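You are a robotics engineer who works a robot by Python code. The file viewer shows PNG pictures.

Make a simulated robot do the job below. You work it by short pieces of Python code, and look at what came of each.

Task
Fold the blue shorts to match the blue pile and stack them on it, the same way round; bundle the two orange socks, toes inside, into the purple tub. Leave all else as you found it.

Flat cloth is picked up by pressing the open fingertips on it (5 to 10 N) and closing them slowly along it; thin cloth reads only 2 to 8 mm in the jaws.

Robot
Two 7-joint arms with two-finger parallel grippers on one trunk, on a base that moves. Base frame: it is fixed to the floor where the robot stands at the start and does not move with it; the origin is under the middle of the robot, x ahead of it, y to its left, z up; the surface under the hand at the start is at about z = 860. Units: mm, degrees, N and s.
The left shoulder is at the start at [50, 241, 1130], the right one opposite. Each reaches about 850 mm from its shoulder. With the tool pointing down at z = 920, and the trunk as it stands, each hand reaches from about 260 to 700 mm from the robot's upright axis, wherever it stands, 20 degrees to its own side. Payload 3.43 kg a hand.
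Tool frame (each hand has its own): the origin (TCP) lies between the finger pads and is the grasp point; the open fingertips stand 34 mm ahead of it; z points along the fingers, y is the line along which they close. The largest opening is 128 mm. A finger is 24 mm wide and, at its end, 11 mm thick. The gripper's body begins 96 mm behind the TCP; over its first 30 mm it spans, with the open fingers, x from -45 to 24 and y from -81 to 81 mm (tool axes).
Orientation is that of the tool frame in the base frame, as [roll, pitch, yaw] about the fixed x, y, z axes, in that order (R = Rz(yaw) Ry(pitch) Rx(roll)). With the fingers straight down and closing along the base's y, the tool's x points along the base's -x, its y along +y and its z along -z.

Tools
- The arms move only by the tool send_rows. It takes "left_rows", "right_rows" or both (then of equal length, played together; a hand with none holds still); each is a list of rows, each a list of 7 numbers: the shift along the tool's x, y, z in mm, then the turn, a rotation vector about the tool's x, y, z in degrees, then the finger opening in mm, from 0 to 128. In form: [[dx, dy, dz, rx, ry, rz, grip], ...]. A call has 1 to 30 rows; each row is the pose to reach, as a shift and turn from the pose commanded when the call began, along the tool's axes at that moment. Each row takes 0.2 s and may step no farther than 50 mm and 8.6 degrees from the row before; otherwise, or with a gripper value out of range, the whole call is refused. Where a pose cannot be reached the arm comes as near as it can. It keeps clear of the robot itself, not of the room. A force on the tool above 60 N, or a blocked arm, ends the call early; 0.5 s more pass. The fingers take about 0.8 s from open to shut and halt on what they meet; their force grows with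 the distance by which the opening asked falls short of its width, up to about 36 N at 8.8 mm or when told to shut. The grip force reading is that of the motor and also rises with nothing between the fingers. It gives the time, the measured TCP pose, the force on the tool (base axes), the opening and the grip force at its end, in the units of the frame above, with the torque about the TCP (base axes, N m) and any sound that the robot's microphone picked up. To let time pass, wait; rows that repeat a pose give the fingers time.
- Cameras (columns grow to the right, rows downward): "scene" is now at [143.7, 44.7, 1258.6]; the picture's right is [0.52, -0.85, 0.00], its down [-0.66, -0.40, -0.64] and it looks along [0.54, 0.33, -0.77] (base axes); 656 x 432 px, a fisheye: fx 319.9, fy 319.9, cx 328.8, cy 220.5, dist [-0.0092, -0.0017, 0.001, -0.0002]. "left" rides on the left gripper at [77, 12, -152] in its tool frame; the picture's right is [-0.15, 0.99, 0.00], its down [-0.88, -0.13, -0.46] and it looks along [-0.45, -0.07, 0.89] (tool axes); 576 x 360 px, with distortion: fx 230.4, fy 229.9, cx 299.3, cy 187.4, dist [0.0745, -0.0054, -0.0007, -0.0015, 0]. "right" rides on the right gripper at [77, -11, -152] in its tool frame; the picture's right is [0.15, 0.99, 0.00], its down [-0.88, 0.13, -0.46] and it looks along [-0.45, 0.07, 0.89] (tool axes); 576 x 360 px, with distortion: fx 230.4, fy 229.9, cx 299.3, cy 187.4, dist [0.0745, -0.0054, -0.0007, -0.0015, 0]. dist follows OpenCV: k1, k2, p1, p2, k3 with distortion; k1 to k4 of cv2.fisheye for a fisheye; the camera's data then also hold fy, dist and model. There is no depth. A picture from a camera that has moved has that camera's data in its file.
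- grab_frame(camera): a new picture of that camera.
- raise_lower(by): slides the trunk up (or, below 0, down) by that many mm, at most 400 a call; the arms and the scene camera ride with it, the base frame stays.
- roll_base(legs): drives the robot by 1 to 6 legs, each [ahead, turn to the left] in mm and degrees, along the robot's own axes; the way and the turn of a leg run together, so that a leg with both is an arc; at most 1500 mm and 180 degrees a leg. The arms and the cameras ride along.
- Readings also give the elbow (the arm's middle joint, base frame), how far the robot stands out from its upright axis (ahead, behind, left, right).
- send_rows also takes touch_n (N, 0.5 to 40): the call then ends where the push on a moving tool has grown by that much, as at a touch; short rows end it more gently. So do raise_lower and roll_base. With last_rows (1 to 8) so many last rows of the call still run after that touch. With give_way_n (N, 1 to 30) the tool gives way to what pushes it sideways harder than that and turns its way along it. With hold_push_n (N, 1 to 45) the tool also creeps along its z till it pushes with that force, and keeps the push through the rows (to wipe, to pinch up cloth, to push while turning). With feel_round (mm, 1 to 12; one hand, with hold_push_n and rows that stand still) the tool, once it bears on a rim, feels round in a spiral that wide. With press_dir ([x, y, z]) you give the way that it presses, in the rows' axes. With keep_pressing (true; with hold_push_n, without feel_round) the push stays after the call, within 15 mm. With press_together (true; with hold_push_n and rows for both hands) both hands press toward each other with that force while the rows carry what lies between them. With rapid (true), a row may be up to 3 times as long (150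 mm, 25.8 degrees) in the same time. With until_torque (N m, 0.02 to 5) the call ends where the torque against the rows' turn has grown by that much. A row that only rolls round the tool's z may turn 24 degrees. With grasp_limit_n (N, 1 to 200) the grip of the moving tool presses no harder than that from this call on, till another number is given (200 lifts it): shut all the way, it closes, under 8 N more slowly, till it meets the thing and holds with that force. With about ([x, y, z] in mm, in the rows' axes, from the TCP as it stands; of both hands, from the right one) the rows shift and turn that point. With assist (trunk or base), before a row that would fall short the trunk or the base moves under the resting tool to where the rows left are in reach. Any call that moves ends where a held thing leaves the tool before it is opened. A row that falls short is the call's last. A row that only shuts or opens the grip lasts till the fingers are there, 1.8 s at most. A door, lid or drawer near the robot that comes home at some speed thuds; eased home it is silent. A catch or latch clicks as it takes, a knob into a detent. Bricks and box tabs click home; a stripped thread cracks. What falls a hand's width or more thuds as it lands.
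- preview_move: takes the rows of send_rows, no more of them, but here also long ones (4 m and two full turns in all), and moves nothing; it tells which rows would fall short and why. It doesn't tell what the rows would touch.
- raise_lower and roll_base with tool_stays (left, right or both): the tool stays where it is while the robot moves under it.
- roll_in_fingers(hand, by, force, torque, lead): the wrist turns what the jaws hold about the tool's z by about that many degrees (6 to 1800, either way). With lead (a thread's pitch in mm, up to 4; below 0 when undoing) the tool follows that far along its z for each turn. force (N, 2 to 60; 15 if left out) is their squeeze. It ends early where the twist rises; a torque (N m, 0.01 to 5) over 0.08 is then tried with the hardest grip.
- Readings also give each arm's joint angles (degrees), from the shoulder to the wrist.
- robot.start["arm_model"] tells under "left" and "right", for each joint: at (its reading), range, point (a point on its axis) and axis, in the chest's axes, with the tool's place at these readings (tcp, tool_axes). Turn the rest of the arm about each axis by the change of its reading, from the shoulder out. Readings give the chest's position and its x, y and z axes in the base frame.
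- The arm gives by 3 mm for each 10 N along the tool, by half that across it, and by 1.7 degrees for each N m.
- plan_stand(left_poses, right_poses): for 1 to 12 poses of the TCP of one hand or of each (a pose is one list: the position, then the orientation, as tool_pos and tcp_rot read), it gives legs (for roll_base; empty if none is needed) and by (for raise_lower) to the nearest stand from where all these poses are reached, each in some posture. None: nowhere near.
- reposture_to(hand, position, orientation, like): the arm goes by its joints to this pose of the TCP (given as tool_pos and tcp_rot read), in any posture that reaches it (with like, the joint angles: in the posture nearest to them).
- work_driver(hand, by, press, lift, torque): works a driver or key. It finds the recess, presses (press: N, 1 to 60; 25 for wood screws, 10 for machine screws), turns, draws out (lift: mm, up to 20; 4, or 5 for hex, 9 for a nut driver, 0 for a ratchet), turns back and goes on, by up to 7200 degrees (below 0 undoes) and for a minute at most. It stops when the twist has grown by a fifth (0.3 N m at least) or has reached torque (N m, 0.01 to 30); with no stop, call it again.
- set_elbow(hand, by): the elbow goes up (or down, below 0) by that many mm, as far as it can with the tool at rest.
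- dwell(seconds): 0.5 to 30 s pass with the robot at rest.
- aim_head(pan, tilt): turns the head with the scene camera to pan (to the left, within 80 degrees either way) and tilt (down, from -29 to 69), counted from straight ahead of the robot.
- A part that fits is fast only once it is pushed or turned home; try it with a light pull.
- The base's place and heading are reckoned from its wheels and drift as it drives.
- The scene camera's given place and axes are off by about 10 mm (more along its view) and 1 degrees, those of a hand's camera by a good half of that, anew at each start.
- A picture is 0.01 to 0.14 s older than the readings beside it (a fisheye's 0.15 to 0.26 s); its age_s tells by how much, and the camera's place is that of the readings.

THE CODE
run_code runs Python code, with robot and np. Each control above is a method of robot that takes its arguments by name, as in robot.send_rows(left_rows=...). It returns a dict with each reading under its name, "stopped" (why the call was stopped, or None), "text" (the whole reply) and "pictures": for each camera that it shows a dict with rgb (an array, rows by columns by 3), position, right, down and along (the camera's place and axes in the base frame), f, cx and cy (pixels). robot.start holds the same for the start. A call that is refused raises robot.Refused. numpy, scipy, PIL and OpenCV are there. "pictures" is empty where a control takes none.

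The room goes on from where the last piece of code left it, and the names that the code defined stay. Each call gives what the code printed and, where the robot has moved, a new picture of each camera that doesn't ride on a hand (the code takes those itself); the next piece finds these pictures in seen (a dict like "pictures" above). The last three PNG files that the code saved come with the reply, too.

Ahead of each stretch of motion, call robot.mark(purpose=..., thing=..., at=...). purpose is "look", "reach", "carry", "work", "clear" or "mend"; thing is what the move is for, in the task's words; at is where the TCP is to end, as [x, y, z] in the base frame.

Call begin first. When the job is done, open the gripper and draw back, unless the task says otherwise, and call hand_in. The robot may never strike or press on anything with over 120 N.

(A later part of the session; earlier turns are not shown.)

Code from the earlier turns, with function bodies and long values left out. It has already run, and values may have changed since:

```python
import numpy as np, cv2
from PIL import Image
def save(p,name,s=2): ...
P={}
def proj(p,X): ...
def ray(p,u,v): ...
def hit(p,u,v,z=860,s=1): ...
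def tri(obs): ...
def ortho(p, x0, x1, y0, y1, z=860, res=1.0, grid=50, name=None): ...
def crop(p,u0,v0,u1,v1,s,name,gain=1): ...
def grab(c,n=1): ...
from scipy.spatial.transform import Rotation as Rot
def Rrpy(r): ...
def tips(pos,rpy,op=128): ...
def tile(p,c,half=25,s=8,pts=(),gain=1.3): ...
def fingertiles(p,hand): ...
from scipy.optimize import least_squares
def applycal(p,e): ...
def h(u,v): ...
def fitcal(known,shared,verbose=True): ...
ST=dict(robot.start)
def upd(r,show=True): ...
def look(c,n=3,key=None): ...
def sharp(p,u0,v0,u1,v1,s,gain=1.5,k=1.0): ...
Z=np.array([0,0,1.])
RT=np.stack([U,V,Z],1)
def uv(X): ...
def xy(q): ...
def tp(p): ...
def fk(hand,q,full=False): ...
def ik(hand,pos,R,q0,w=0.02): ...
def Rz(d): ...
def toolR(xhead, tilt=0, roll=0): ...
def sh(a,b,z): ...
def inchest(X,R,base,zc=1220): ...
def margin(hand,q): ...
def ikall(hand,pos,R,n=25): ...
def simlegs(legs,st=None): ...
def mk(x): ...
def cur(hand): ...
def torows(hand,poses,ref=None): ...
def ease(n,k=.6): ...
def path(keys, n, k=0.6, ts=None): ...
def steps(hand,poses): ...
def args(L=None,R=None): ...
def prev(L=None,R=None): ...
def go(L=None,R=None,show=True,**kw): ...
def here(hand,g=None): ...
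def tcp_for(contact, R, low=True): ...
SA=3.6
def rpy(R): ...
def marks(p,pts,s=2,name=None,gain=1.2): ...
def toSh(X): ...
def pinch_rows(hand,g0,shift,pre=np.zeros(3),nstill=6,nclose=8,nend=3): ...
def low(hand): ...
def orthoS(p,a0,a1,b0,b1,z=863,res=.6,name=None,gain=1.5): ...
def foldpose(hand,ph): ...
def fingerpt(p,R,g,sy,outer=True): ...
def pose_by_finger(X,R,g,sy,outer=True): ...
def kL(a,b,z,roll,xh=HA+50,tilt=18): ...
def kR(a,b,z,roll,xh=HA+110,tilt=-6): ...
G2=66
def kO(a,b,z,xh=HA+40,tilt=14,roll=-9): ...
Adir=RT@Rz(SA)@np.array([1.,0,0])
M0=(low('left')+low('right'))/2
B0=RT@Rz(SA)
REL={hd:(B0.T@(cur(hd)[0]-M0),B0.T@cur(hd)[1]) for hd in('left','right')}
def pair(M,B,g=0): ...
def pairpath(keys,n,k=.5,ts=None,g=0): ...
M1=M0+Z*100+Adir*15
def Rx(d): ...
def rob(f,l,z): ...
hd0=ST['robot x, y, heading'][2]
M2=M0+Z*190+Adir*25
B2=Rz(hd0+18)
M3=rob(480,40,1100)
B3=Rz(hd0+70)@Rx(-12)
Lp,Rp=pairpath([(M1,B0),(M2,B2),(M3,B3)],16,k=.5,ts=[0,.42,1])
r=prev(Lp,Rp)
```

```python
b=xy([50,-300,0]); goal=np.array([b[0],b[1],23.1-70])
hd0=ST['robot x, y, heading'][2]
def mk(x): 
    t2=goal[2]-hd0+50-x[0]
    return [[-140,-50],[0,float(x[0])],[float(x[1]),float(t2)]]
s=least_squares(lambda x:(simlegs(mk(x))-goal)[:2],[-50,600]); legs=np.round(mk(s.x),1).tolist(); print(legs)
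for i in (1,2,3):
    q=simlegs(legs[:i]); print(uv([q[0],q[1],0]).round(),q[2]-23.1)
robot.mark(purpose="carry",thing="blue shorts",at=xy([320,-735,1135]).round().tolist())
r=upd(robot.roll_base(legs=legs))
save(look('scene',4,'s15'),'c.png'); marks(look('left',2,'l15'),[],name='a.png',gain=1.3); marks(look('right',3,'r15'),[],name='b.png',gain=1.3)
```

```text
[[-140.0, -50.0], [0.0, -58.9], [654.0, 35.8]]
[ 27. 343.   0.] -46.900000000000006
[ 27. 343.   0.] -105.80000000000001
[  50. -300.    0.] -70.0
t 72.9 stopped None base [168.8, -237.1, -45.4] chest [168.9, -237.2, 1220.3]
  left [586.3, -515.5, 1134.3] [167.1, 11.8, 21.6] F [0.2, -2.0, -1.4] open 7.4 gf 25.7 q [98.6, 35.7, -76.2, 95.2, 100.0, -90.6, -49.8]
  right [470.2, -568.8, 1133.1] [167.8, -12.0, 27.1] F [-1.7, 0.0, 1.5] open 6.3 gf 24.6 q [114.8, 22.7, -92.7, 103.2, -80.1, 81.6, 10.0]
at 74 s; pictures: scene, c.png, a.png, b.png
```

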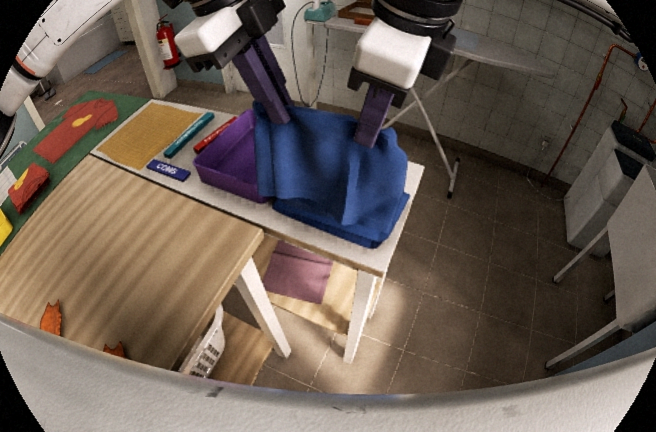

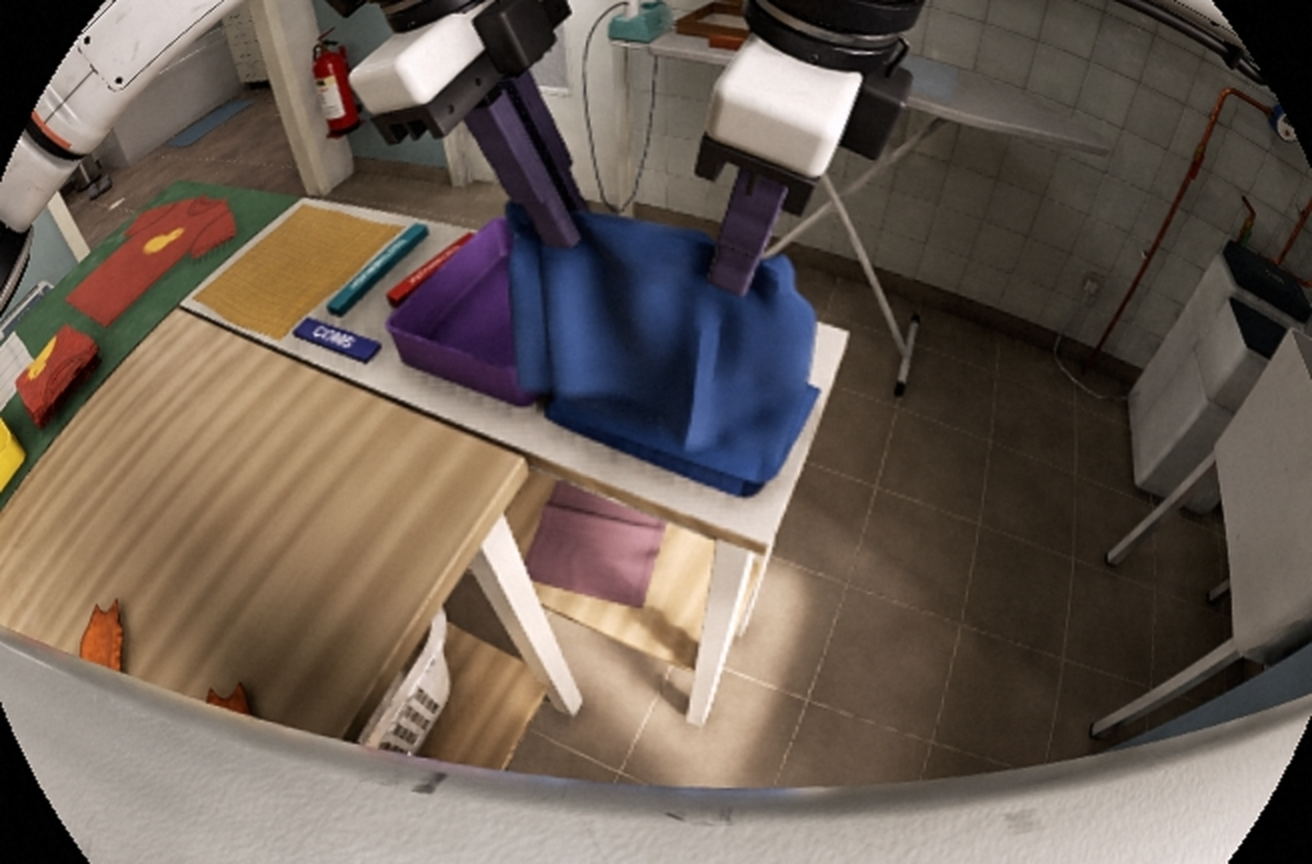

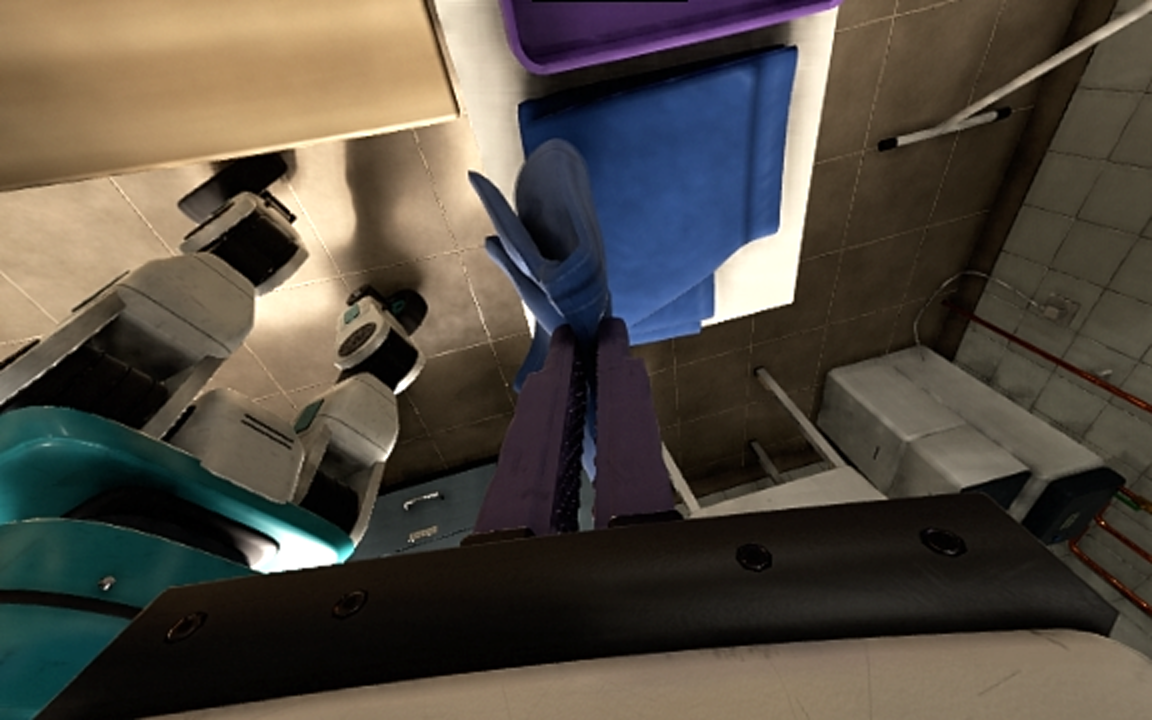

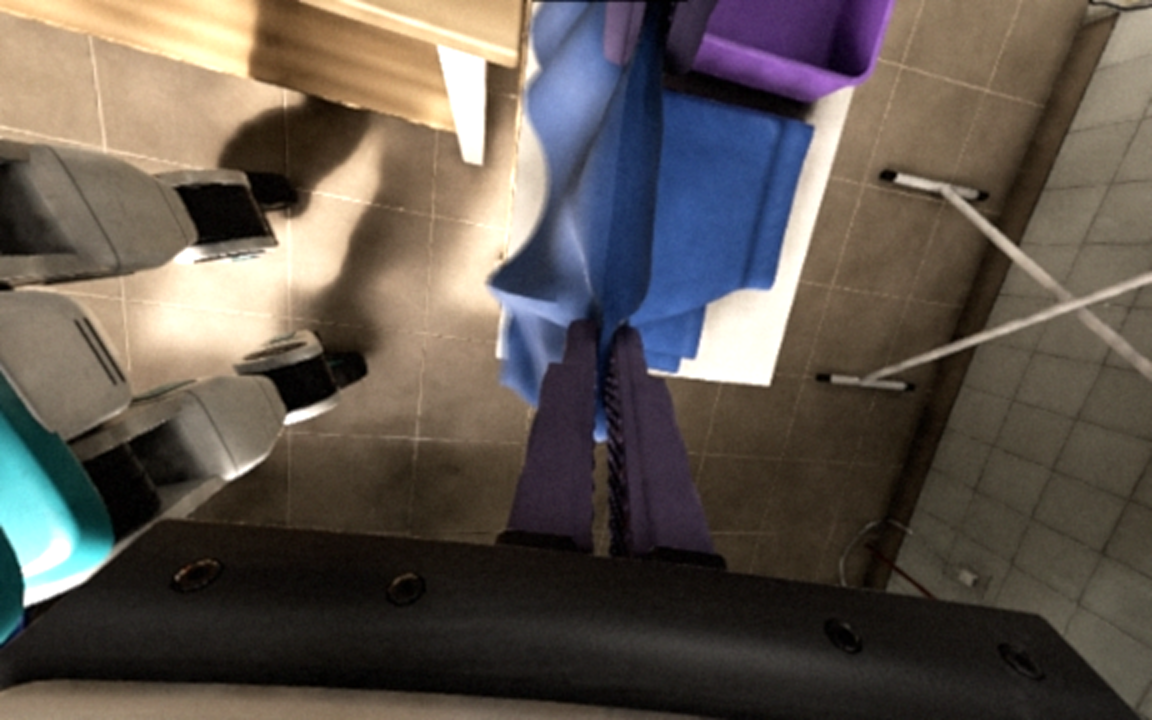

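```python
l,r_,s_=P['l15'],P['r15'],P['s15']
for n,o in dict(wC=[(l,797,47,2),(r_,813,125,2)],wH=[(l,778,233,2),(r_,772,289,2)],tabfar=[(l,793,302,2),(r_,770,386,2),(s_,849,331,2)],main=[(l,459,117,2),(r_,519,68,2),(s_,527,461,2)],
  legU=[(l,714,317,2),(r_,696,358,2)],legL=[(l,701,333,2),(r_,678,372,2),(s_,819,389,2)],foldC=[(l,519,102,2),(s_,546,412,2)],tabnear=[(s_,772,537,2),(r_,498,357,2)],tubrim=[(l,838,5,2),(r_,868,78,2)],tubrimN=[(l,530,70,2),(s_,537,358,2)],
  hem_in=[(l,470,172,2),(s_,530,392,2)],hem_out=[(r_,502,385,2),(s_,764,482,2)],pleat=[(r_,488,287,2),(s_,688,447,2)]).items():
    X,e=tri(o); print(n,uv(X).round(1),e)
print('tips',uv(low('left')).round(1),uv(low('right')).round(1))
ortho(tp(l),100,450,-1020,-640,z=885,res=.4,name='a.png'); ortho(tp(r_),100,450,-1020,-640,z=885,res=.4,name='b.png'); ortho(tp(s_),100,450,-1020,-640,z=868,res=.4,name='c.png')
```

```text
wC [ 388.9 -929.3  885.8] [0.5, 0.5]
wH [ 249.6 -931.7  889.2] [0.3, 0.3]
tabfar [ 149.1 -977.1  863.2] [0.5, 1.0, 1.5]
main [ 384.9 -677.2  851.6] [1.3, 4.4, 3.8]
legU [ 174.9 -870.5  889.2] [0.3, 0.3]
legL [ 156.7 -857.5  882.1] [2.4, 1.5, 3.2]
foldC [ 390.1 -720.3  874.8] [0.2, 0.2]
tabnear [ 148.6 -687.1  864.3] [0.1, 0.1]
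tubrim [ 411.2 -929.7  930.2] [4.0, 4.0]
tubrimN [ 406.8 -732.   926.7] [7.6, 7.6]
hem_in [ 369.4 -677.5  954.8] [2.7, 2.7]
hem_out [ 157.8 -682.1  954.2] [8.9, 8.9]
pleat [ 222.1 -669.   973.2] [1.1, 1.1]
tips [ 341.8 -711.9 1099.4] [ 205.  -715.2 1098.1]
at 74 s; pictures: a.png, b.png, c.png
```

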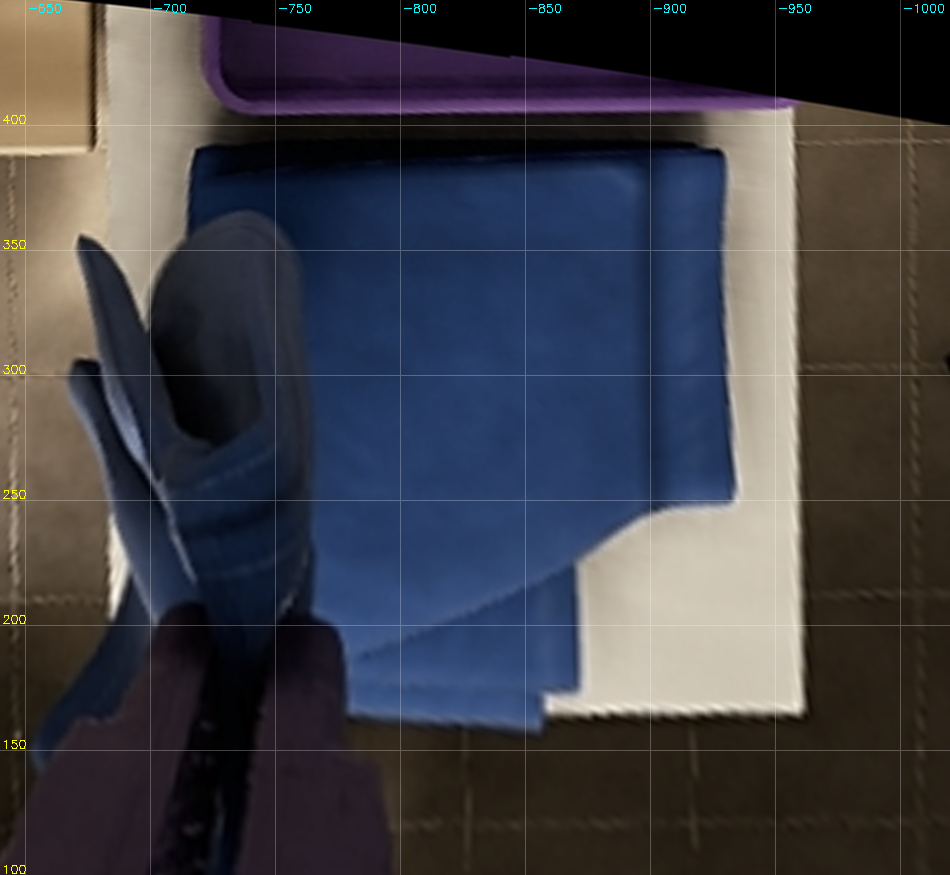

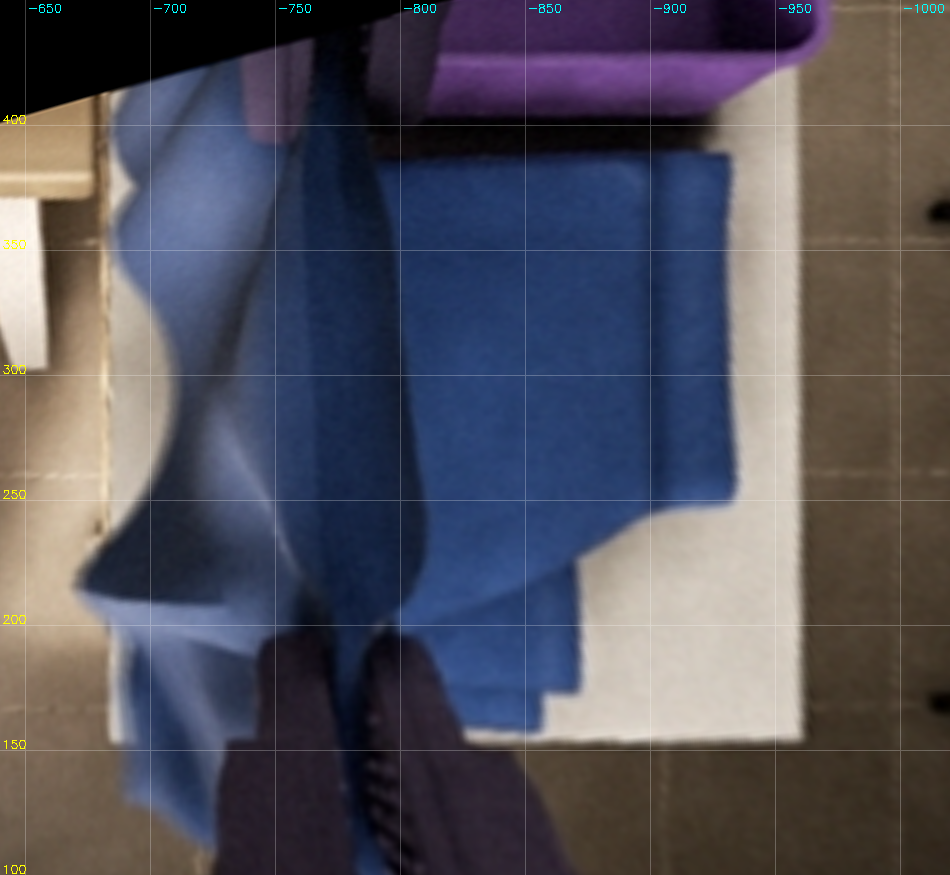

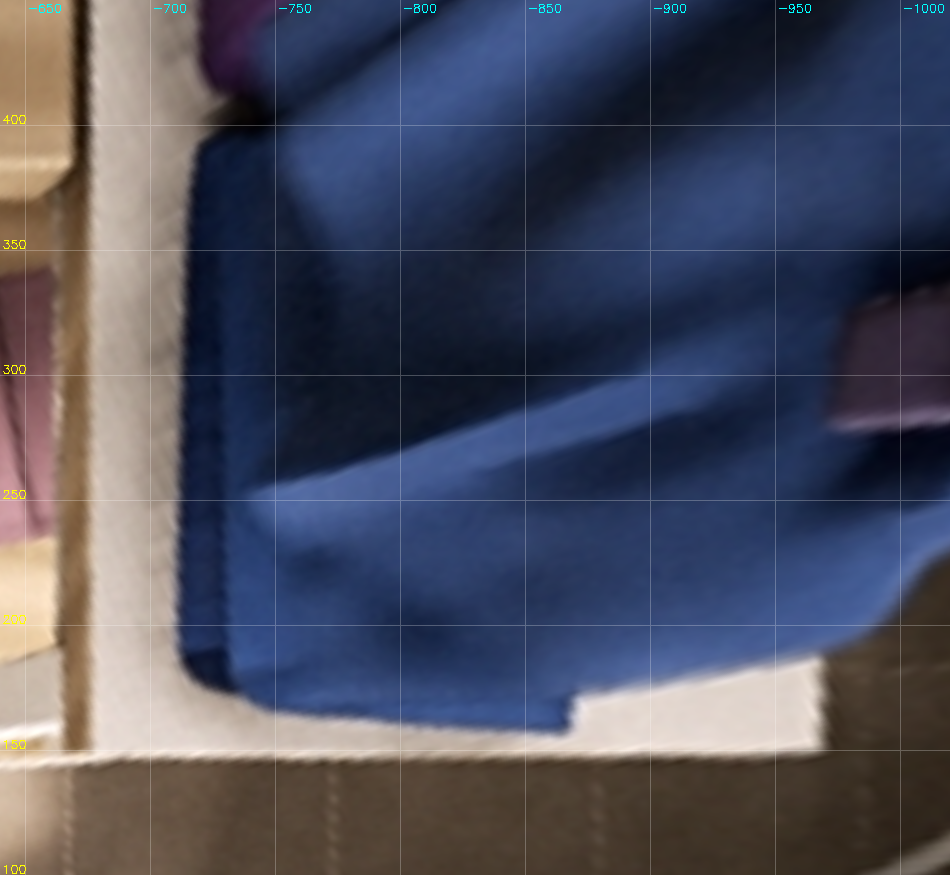

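```python
def curpair():
    o=[]
    for hd in('left','right'):
        p,R=cur(hd); B=R@REL[hd][1].T; o.append((p-B@REL[hd][0],B))
    return (o[0][0]+o[1][0])/2,Rot.from_matrix([o[0][1],o[1][1]]).mean().as_matrix()
MU=272.5; ZP=887
def lay(v,h,roll): return xy([MU,v,ZP+h]),RT@Rx(-roll)
Mc,Bc=curpair(); print(uv(Mc))
keys=[(Mc,Bc),lay(-860,208,24),lay(-945,178,30)]
Lp,Rp=pairpath(keys,12,k=.9)
r=prev(Lp,Rp)
L2,R2=pairpath([lay(-945,178,30),lay(-935,150,30),lay(-865,112,30),lay(-748,14,45)],16)
print(robot.preview_move(**args(Lp+L2,Rp+R2))['text'])
if 'every row' in r['text']:
    robot.mark(purpose="carry",thing="blue shorts",at=L2[-1][0].round().tolist())
    go(Lp,Rp)
    save(look('scene',2,'s16'),'c.png'); marks(look('left',2,'l16'),[],name='a.png',gain=1.3); marks(look('right',3,'r16'),[],name='b.png',gain=1.3)
```

```text
[ 273.4152646  -713.4362407  1098.73724779]
steps (np.float64(28.1), 2.4) (np.float64(27.5), 2.4)
every row is in reach
every row is in reach
t 77.6 stopped None base [168.3, -236.7, -45.5] chest [167.5, -236.4, 1220.0]
  left [672.3, -720.7, 1096.4] [149.3, 10.2, 16.8] F [-1.2, 0.9, -0.7] open 7.4 gf 25.2 q [92.8, 7.7, -76.8, 43.9, 87.0, -69.6, -79.7]
  right [553.7, -769.9, 1096.4] [149.5, -10.6, 29.4] F [-4.2, 0.6, 1.8] open 6.2 gf 24.5 q [107.1, 21.5, -102.5, 77.6, -99.9, 68.8, -12.2]
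at 79 s; pictures: scene, c.png, a.png, b.png
```

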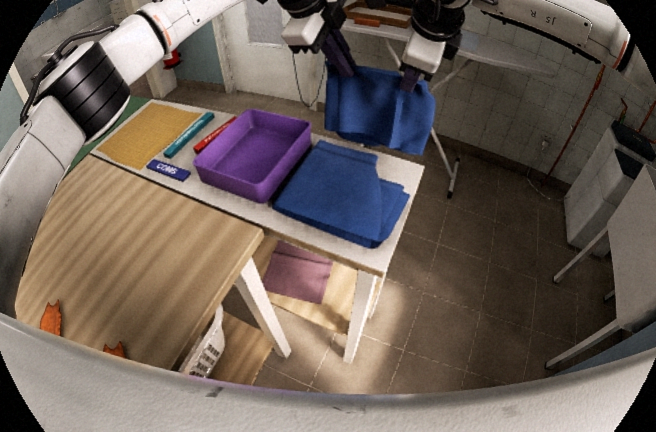

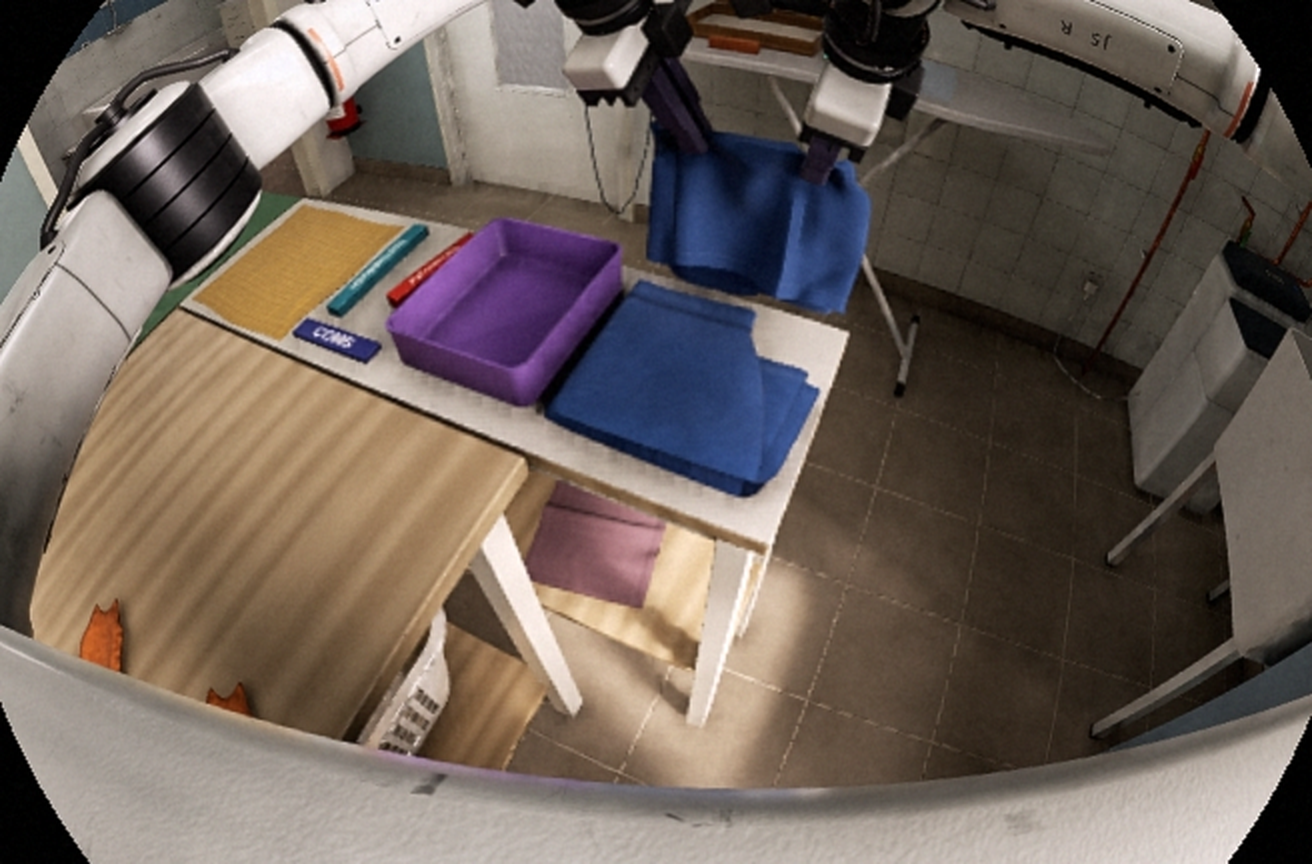

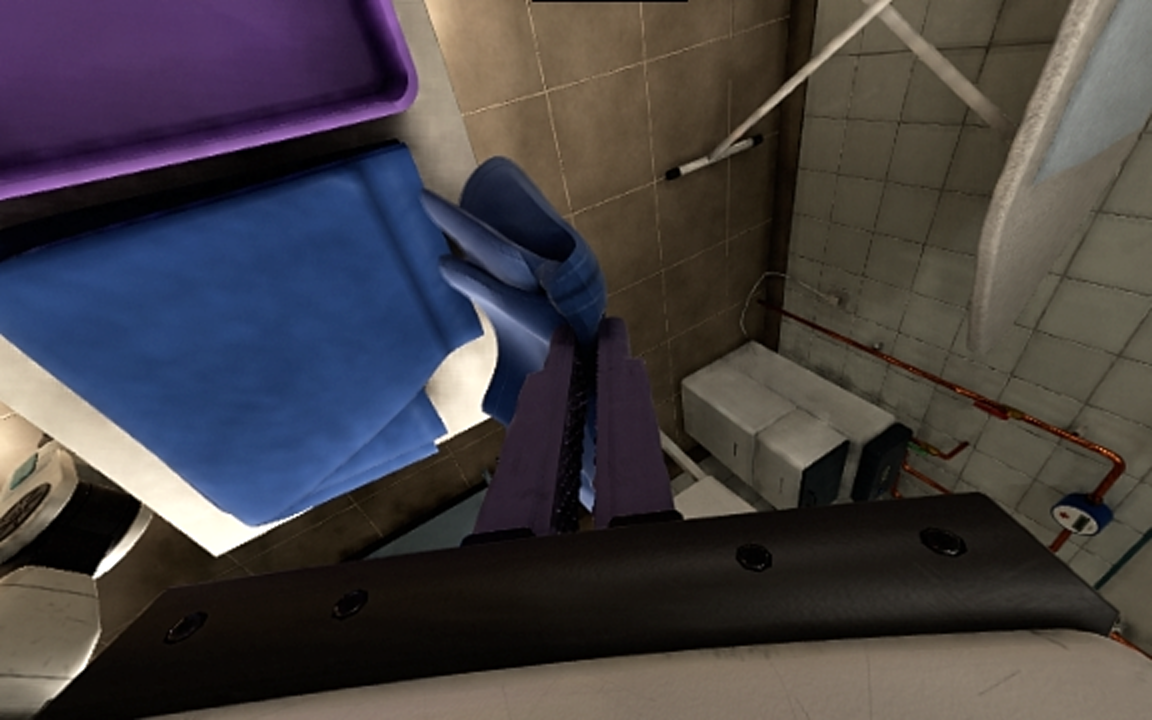

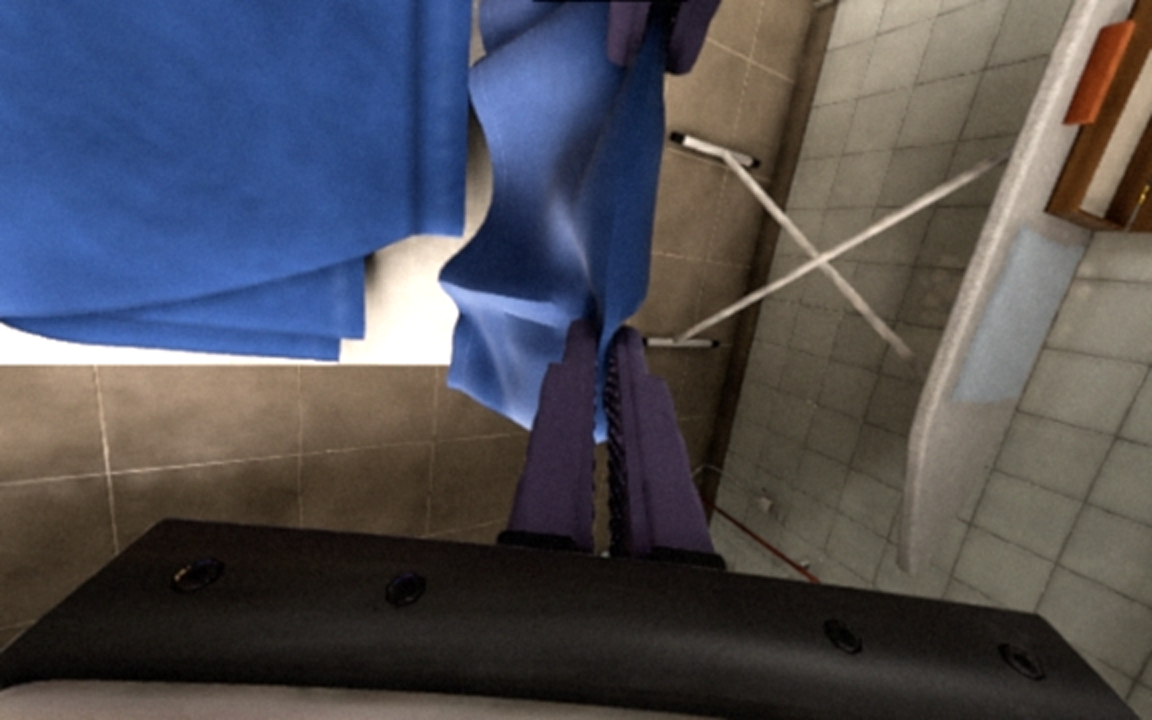

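```python
l,r_,s_=P['l16'],P['r16'],P['s16']
for n,o in dict(hem_in=[(l,422,190,2),(s_,647,257,2)],hem_in2=[(l,440,260,2),(s_,674,264,2),(r_,470,72,2)],hem_out=[(r_,449,386,2),(s_,843,312,2),(l,483,408,2)],pleat=[(r_,440,279,2),(s_,781,283,2)],
  wC=[(l,403,142,2),(s_,638,280,2)],wH=[(l,483,335,2),(r_,463,235,2),(s_,754,309,2)],legL=[(l,437,451,2),(r_,339,360,2),(s_,819,389,2)],legU=[(l,447,433,2),(r_,364,337,2),(s_,807,371,2)],foldH=[(l,252,527,2),(s_,750,493,2)]).items():
    X,e=tri(o); print(n,uv(X).round(1),e)
print(uv(hit(l,495,160,900,2)))
Image.fromarray(sharp(s_,310,50,450,170,8,gain=1.8,k=.6)).save('a.png')
```

```text
hem_in [ 374.6 -921.2  928.4] [2.3, 2.3]
hem_in2 [ 337.2 -917.3  933.4] [2.6, 5.8, 5.0]
hem_out [ 164.4 -921.   910.4] [17.6, 15.9, 30.4]
pleat [ 224.3 -905.4  953.7] [0.4, 0.4]
wC [ 391.2 -929.2  885. ] [1.7, 1.7]
wH [ 251.3 -932.   890.2] [1.3, 3.0, 3.1]
legL [ 156.4 -859.6  878.8] [2.2, 2.5, 2.9]
legU [ 173.9 -873.5  883.7] [2.2, 2.3, 3.0]
foldH [ 175.6 -719.4  876.7] [7.2, 7.2]
[ 369.90782571 -977.92436401  900.        ]
at 79 s; pictures: a.png
```

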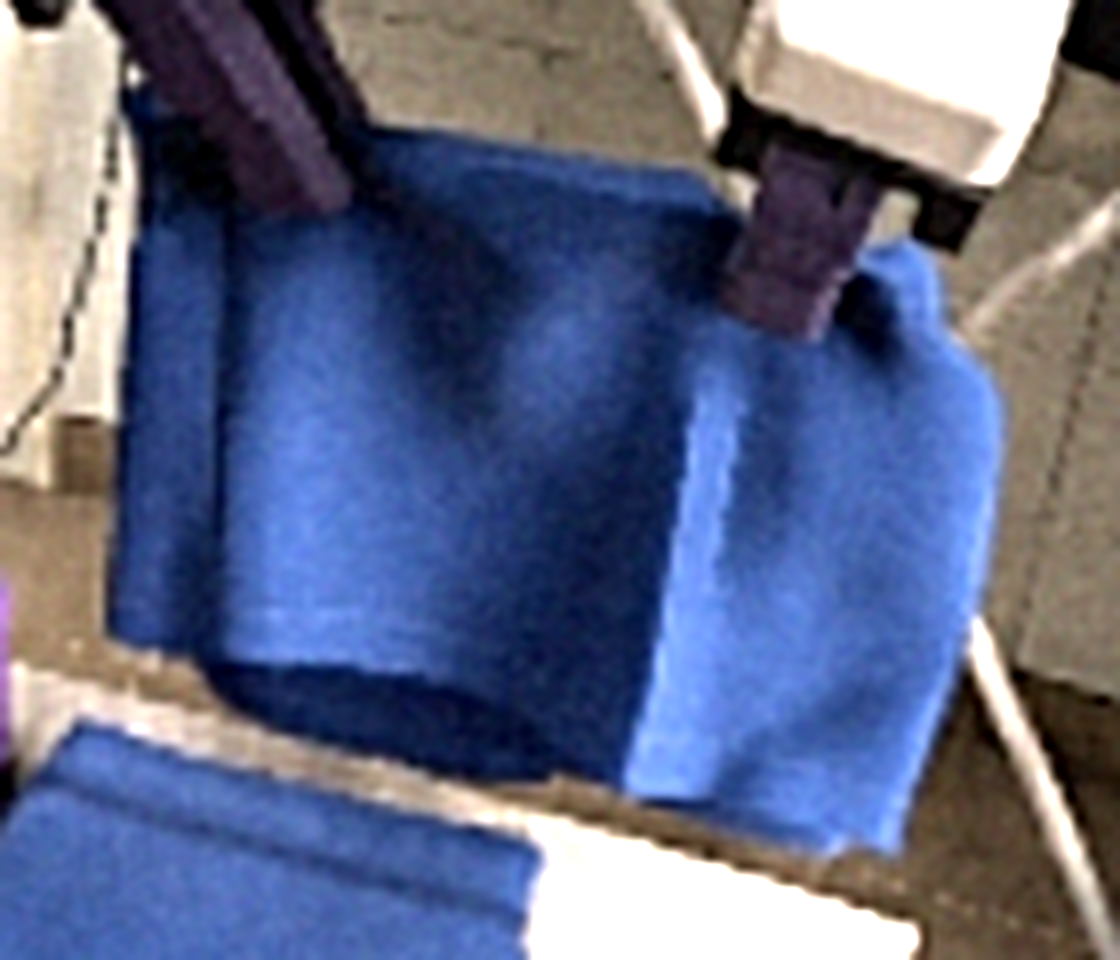

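```python
Mc,Bc=curpair()
Lp,Rp=pairpath([(Mc,Bc),lay(-968,155,31),lay(-962,120,31),lay(-915,103,31),lay(-870,84,33)],15,k=.4)
r=prev(Lp,Rp)
if 'every row' in r['text']:
    go(Lp,Rp)
    save(look('scene',2,'s17'),'c.png'); marks(look('left',2,'l17'),[],name='a.png',gain=1.3); marks(look('right',3,'r17'),[],name='b.png',gain=1.3)
```

```text
steps (np.float64(15.9), 0.5) (np.float64(15.9), 0.5)
every row is in reach
t 82.8 stopped None base [168.3, -236.7, -45.5] chest [167.5, -236.5, 1220.2]
  left [644.2, -651.9, 1001.5] [146.1, 10.2, 16.4] F [-2.2, -0.2, 0.0] open 7.4 gf 25.5 q [82.5, 27.3, -83.2, 80.3, 76.4, -57.5, -61.0]
  right [525.3, -699.8, 1000.6] [146.8, -10.6, 29.4] F [-3.1, -0.9, 2.7] open 6.2 gf 24.9 q [101.5, 22.4, -109.0, 97.6, -117.0, 66.8, 12.8]
at 83 s; pictures: scene, c.png, a.png, b.png
```

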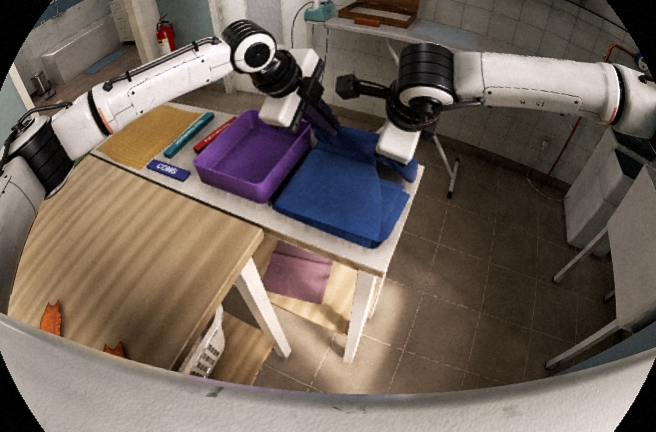

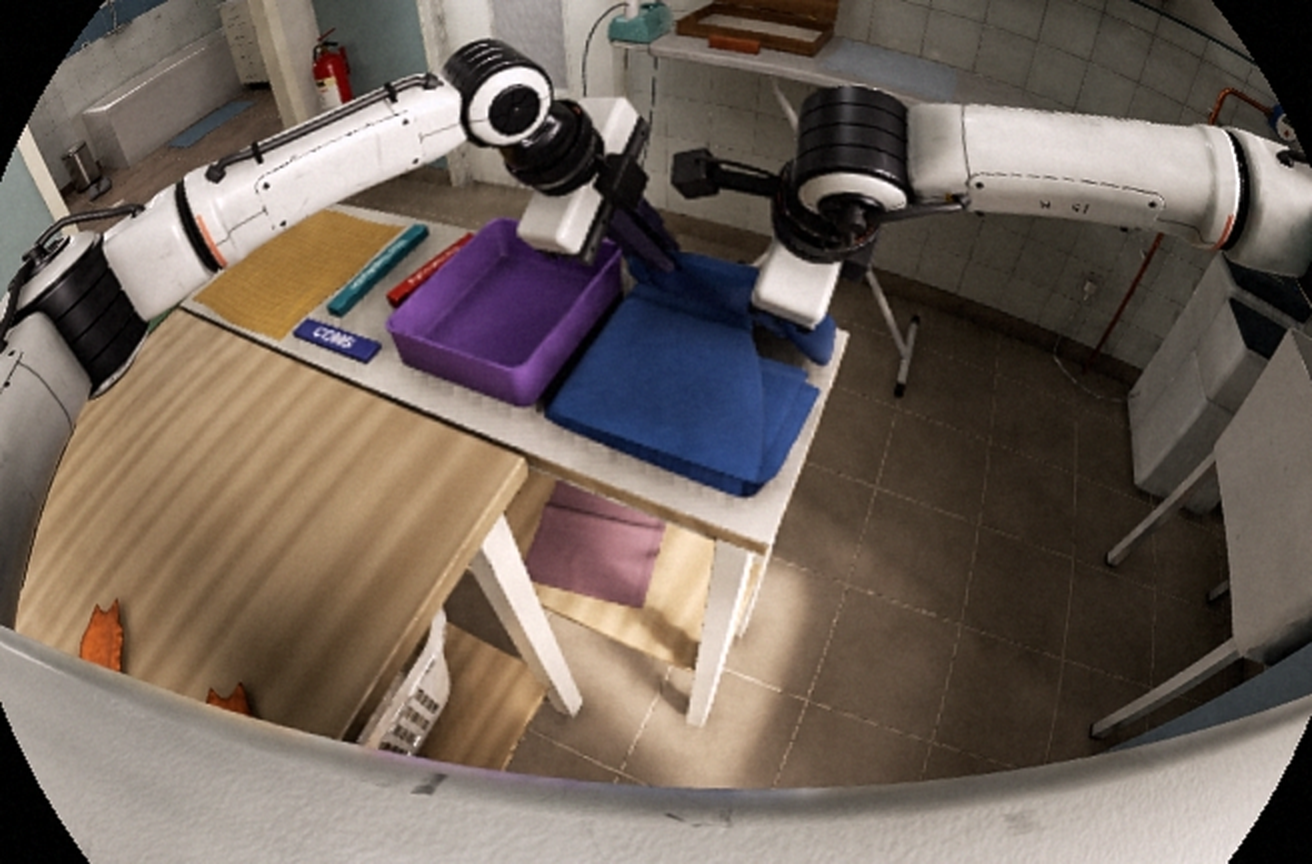

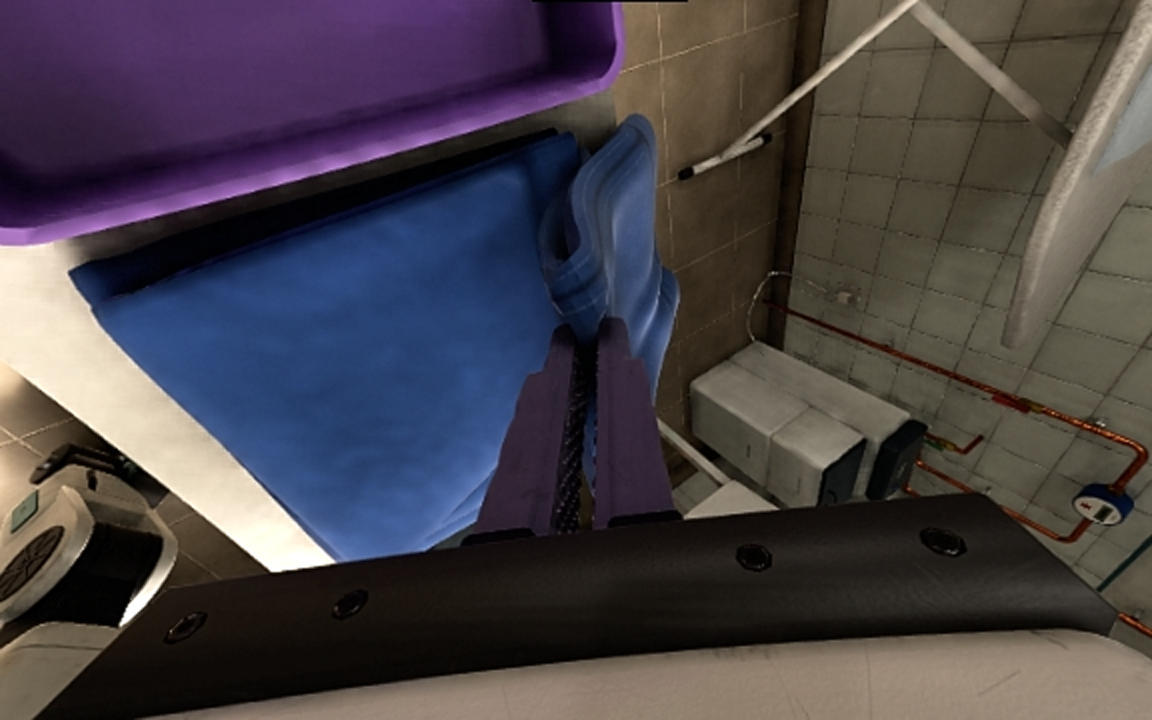

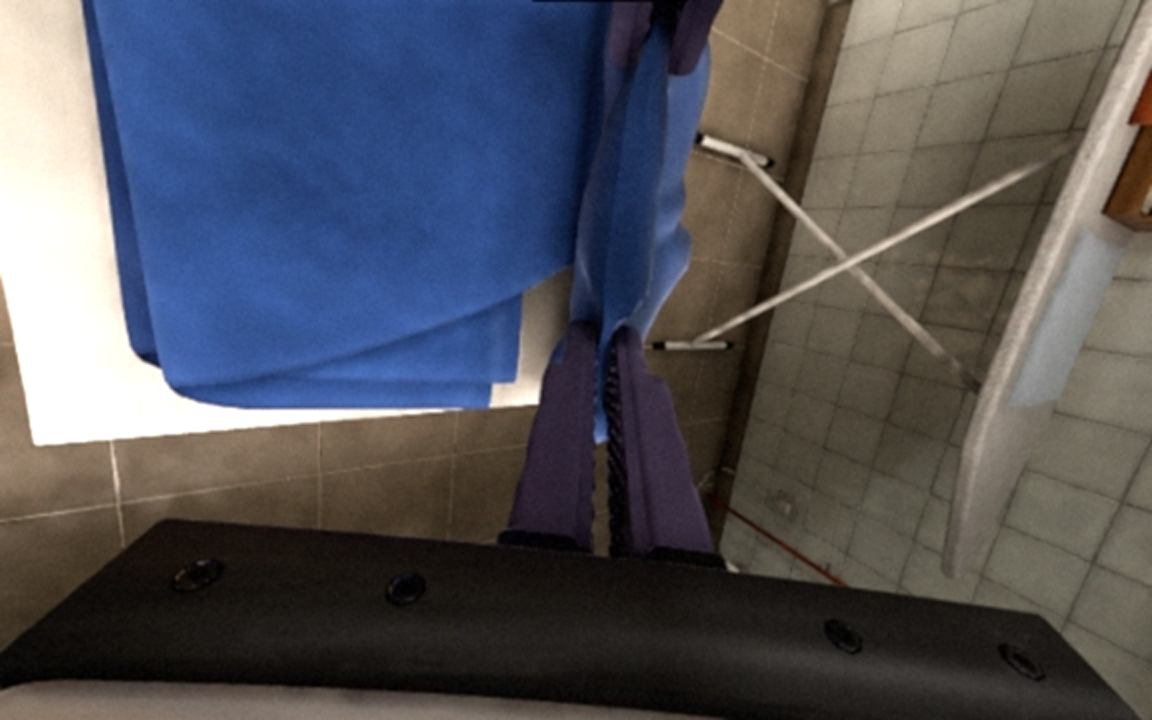

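```python
Mc,Bc=curpair()
Lp,Rp=pairpath([(Mc,Bc),lay(-805,54,39),lay(-752,17,46)],12,k=.6)
r=prev(Lp,Rp)
if 'every row' in r['text']:
    go(Lp,Rp)
    save(look('scene',2,'s18'),'c.png'); marks(look('left',2,'l18'),[],name='a.png',gain=1.3); marks(look('right',3,'r18'),[],name='b.png',gain=1.3)
```

```text
steps (np.float64(16.0), 1.6) (np.float64(16.0), 1.6)
every row is in reach
t 86.3 stopped None base [168.3, -236.7, -45.5] chest [167.4, -236.4, 1219.8]
  left [595.2, -536.1, 929.2] [132.9, 8.4, 13.9] F [1.2, -0.1, -0.1] open 7.4 gf 24.9 q [65.4, 50.5, -86.8, 116.6, 38.0, -43.3, -35.0]
  right [477.1, -586.9, 928.0] [133.3, -8.4, 32.0] F [-3.6, -0.2, 4.0] open 6.3 gf 24.4 q [93.0, 8.6, -118.8, 115.3, -142.7, 87.3, 46.2]
at 86 s; pictures: scene, c.png, a.png, b.png
```

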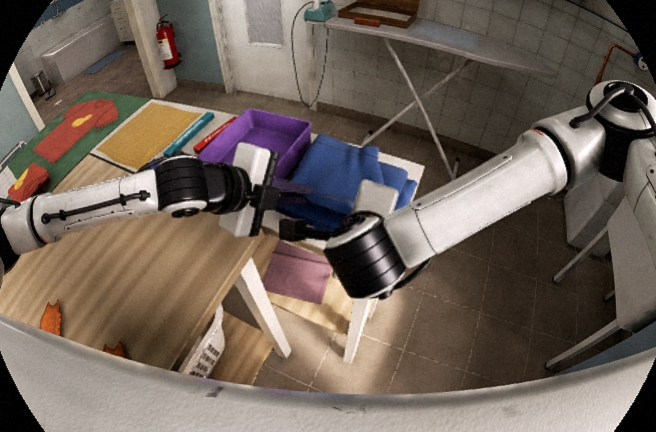

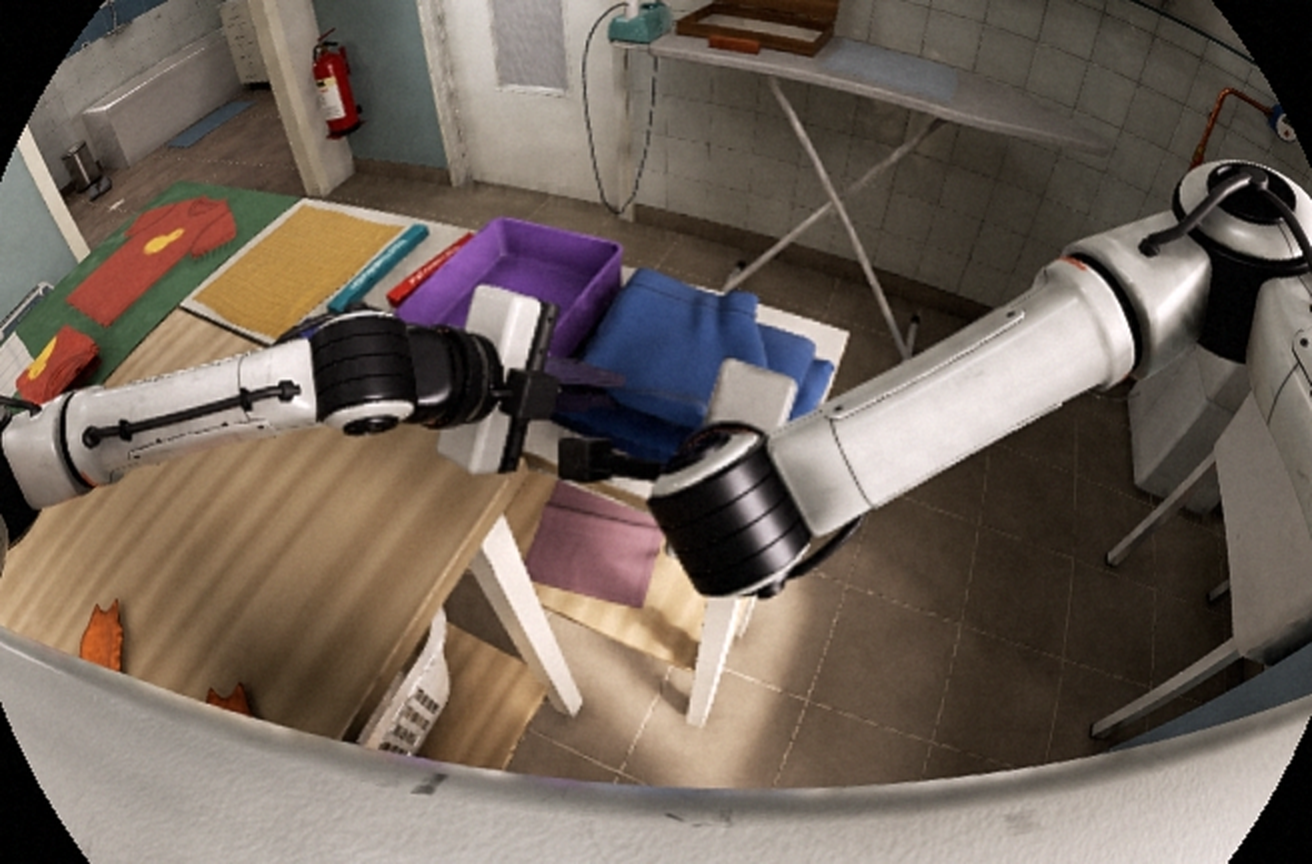

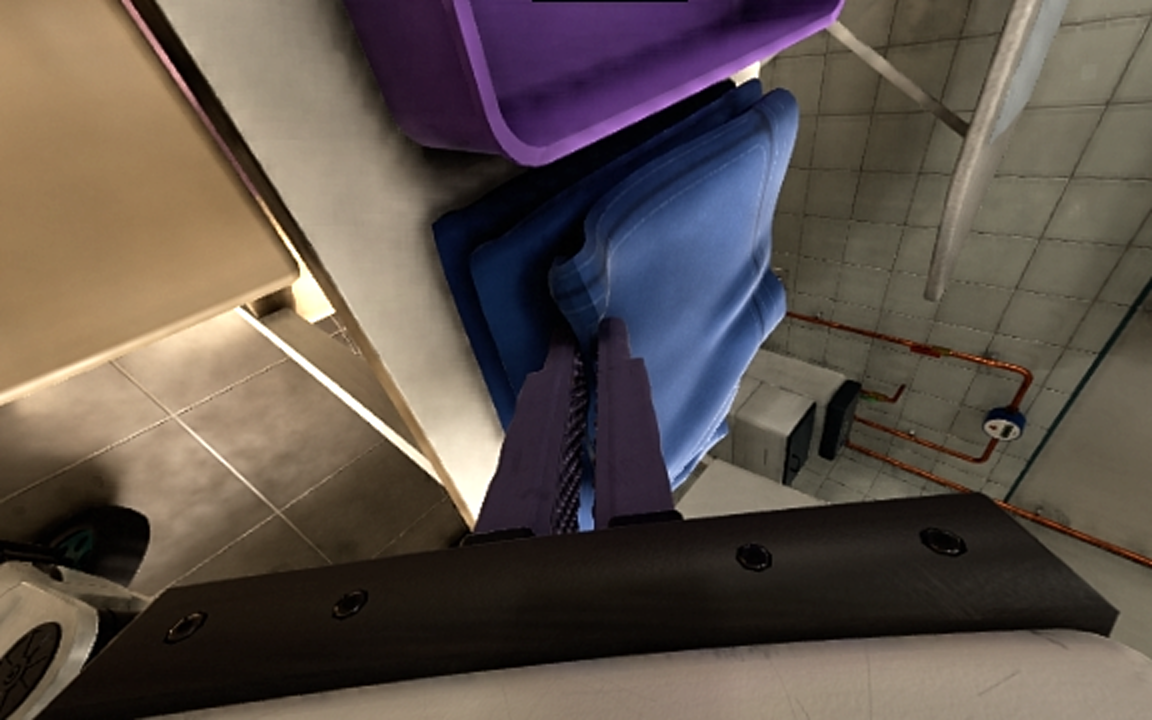

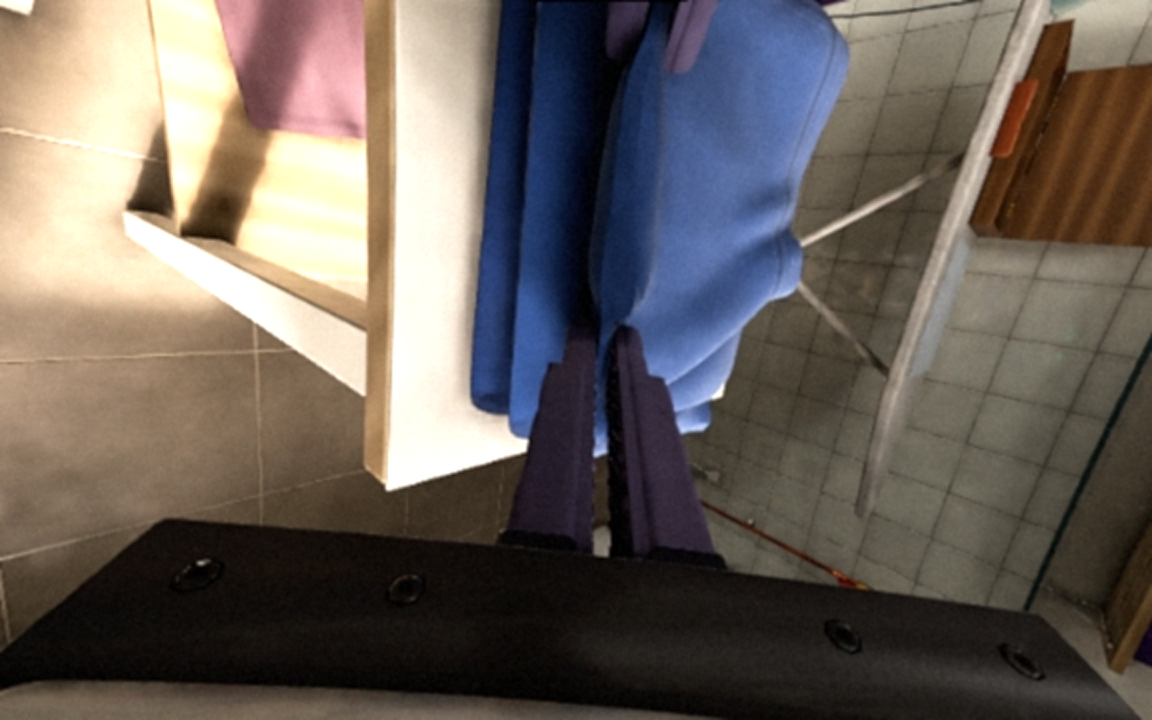

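```python
l,r_,s_=P['l18'],P['r18'],P['s18']
for n,o in dict(myWC=[(l,790,95,2),(s_,641,268,2),(r_,846,40,2)],myWH=[(l,785,312,2),(r_,798,288,2),(s_,756,296,2)],myLeg=[(s_,813,341,2),(l,728,432,2)],myLeg2=[(s_,833,366,2),(r_,709,428,2)],
  pileWC=[(l,760,80,2),(P['s16'],638,280,2)],pileFoldTop=[(l,472,252,2),(P['l17'],92,308,2)],pileFoldLow=[(l,433,222,2),(P['l17'],70,270,2)],apex=[(l,552,265,2),(s_,570,380,2)]).items():
    X,e=tri(o); print(n,uv(X).round(1),e)
print(uv(low('left')),uv(low('right')),uv(curpair()[0]))
a=ortho(tp(s_),100,450,-1020,-640,z=905,res=.5); b=ortho(tp(P['s16']),100,450,-1020,-640,z=887,res=.5)
Image.fromarray(np.clip(np.hstack([a,b])*1.4,0,255).astype(np.uint8)).save('a.png')
```

```text
myWC [ 384.5 -919.1  909.1] [2.0, 1.4, 1.2]
myWH [ 250.8 -920.3  919. ] [1.4, 2.0, 2.2]
myLeg [ 175.4 -868.9  915.5] [7.9, 7.9]
myLeg2 [ 153.4 -871.6  903.5] [3.0, 3.0]
pileWC [ 390.4 -924.2  887.6] [0.4, 0.4]
pileFoldTop [ 379.9 -723.2  882.8] [0.8, 0.8]
pileFoldLow [ 389.  -721.8  865.6] [0.4, 0.4]
apex [ 372.  -741.8  904.7] [1.3, 1.3]
[ 341.54478447 -752.57885592  904.5507807 ] [ 204.04936803 -752.78323703  903.17932551] [ 272.7990579  -752.49657992  903.88590995]
at 86 s; pictures: a.png
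```

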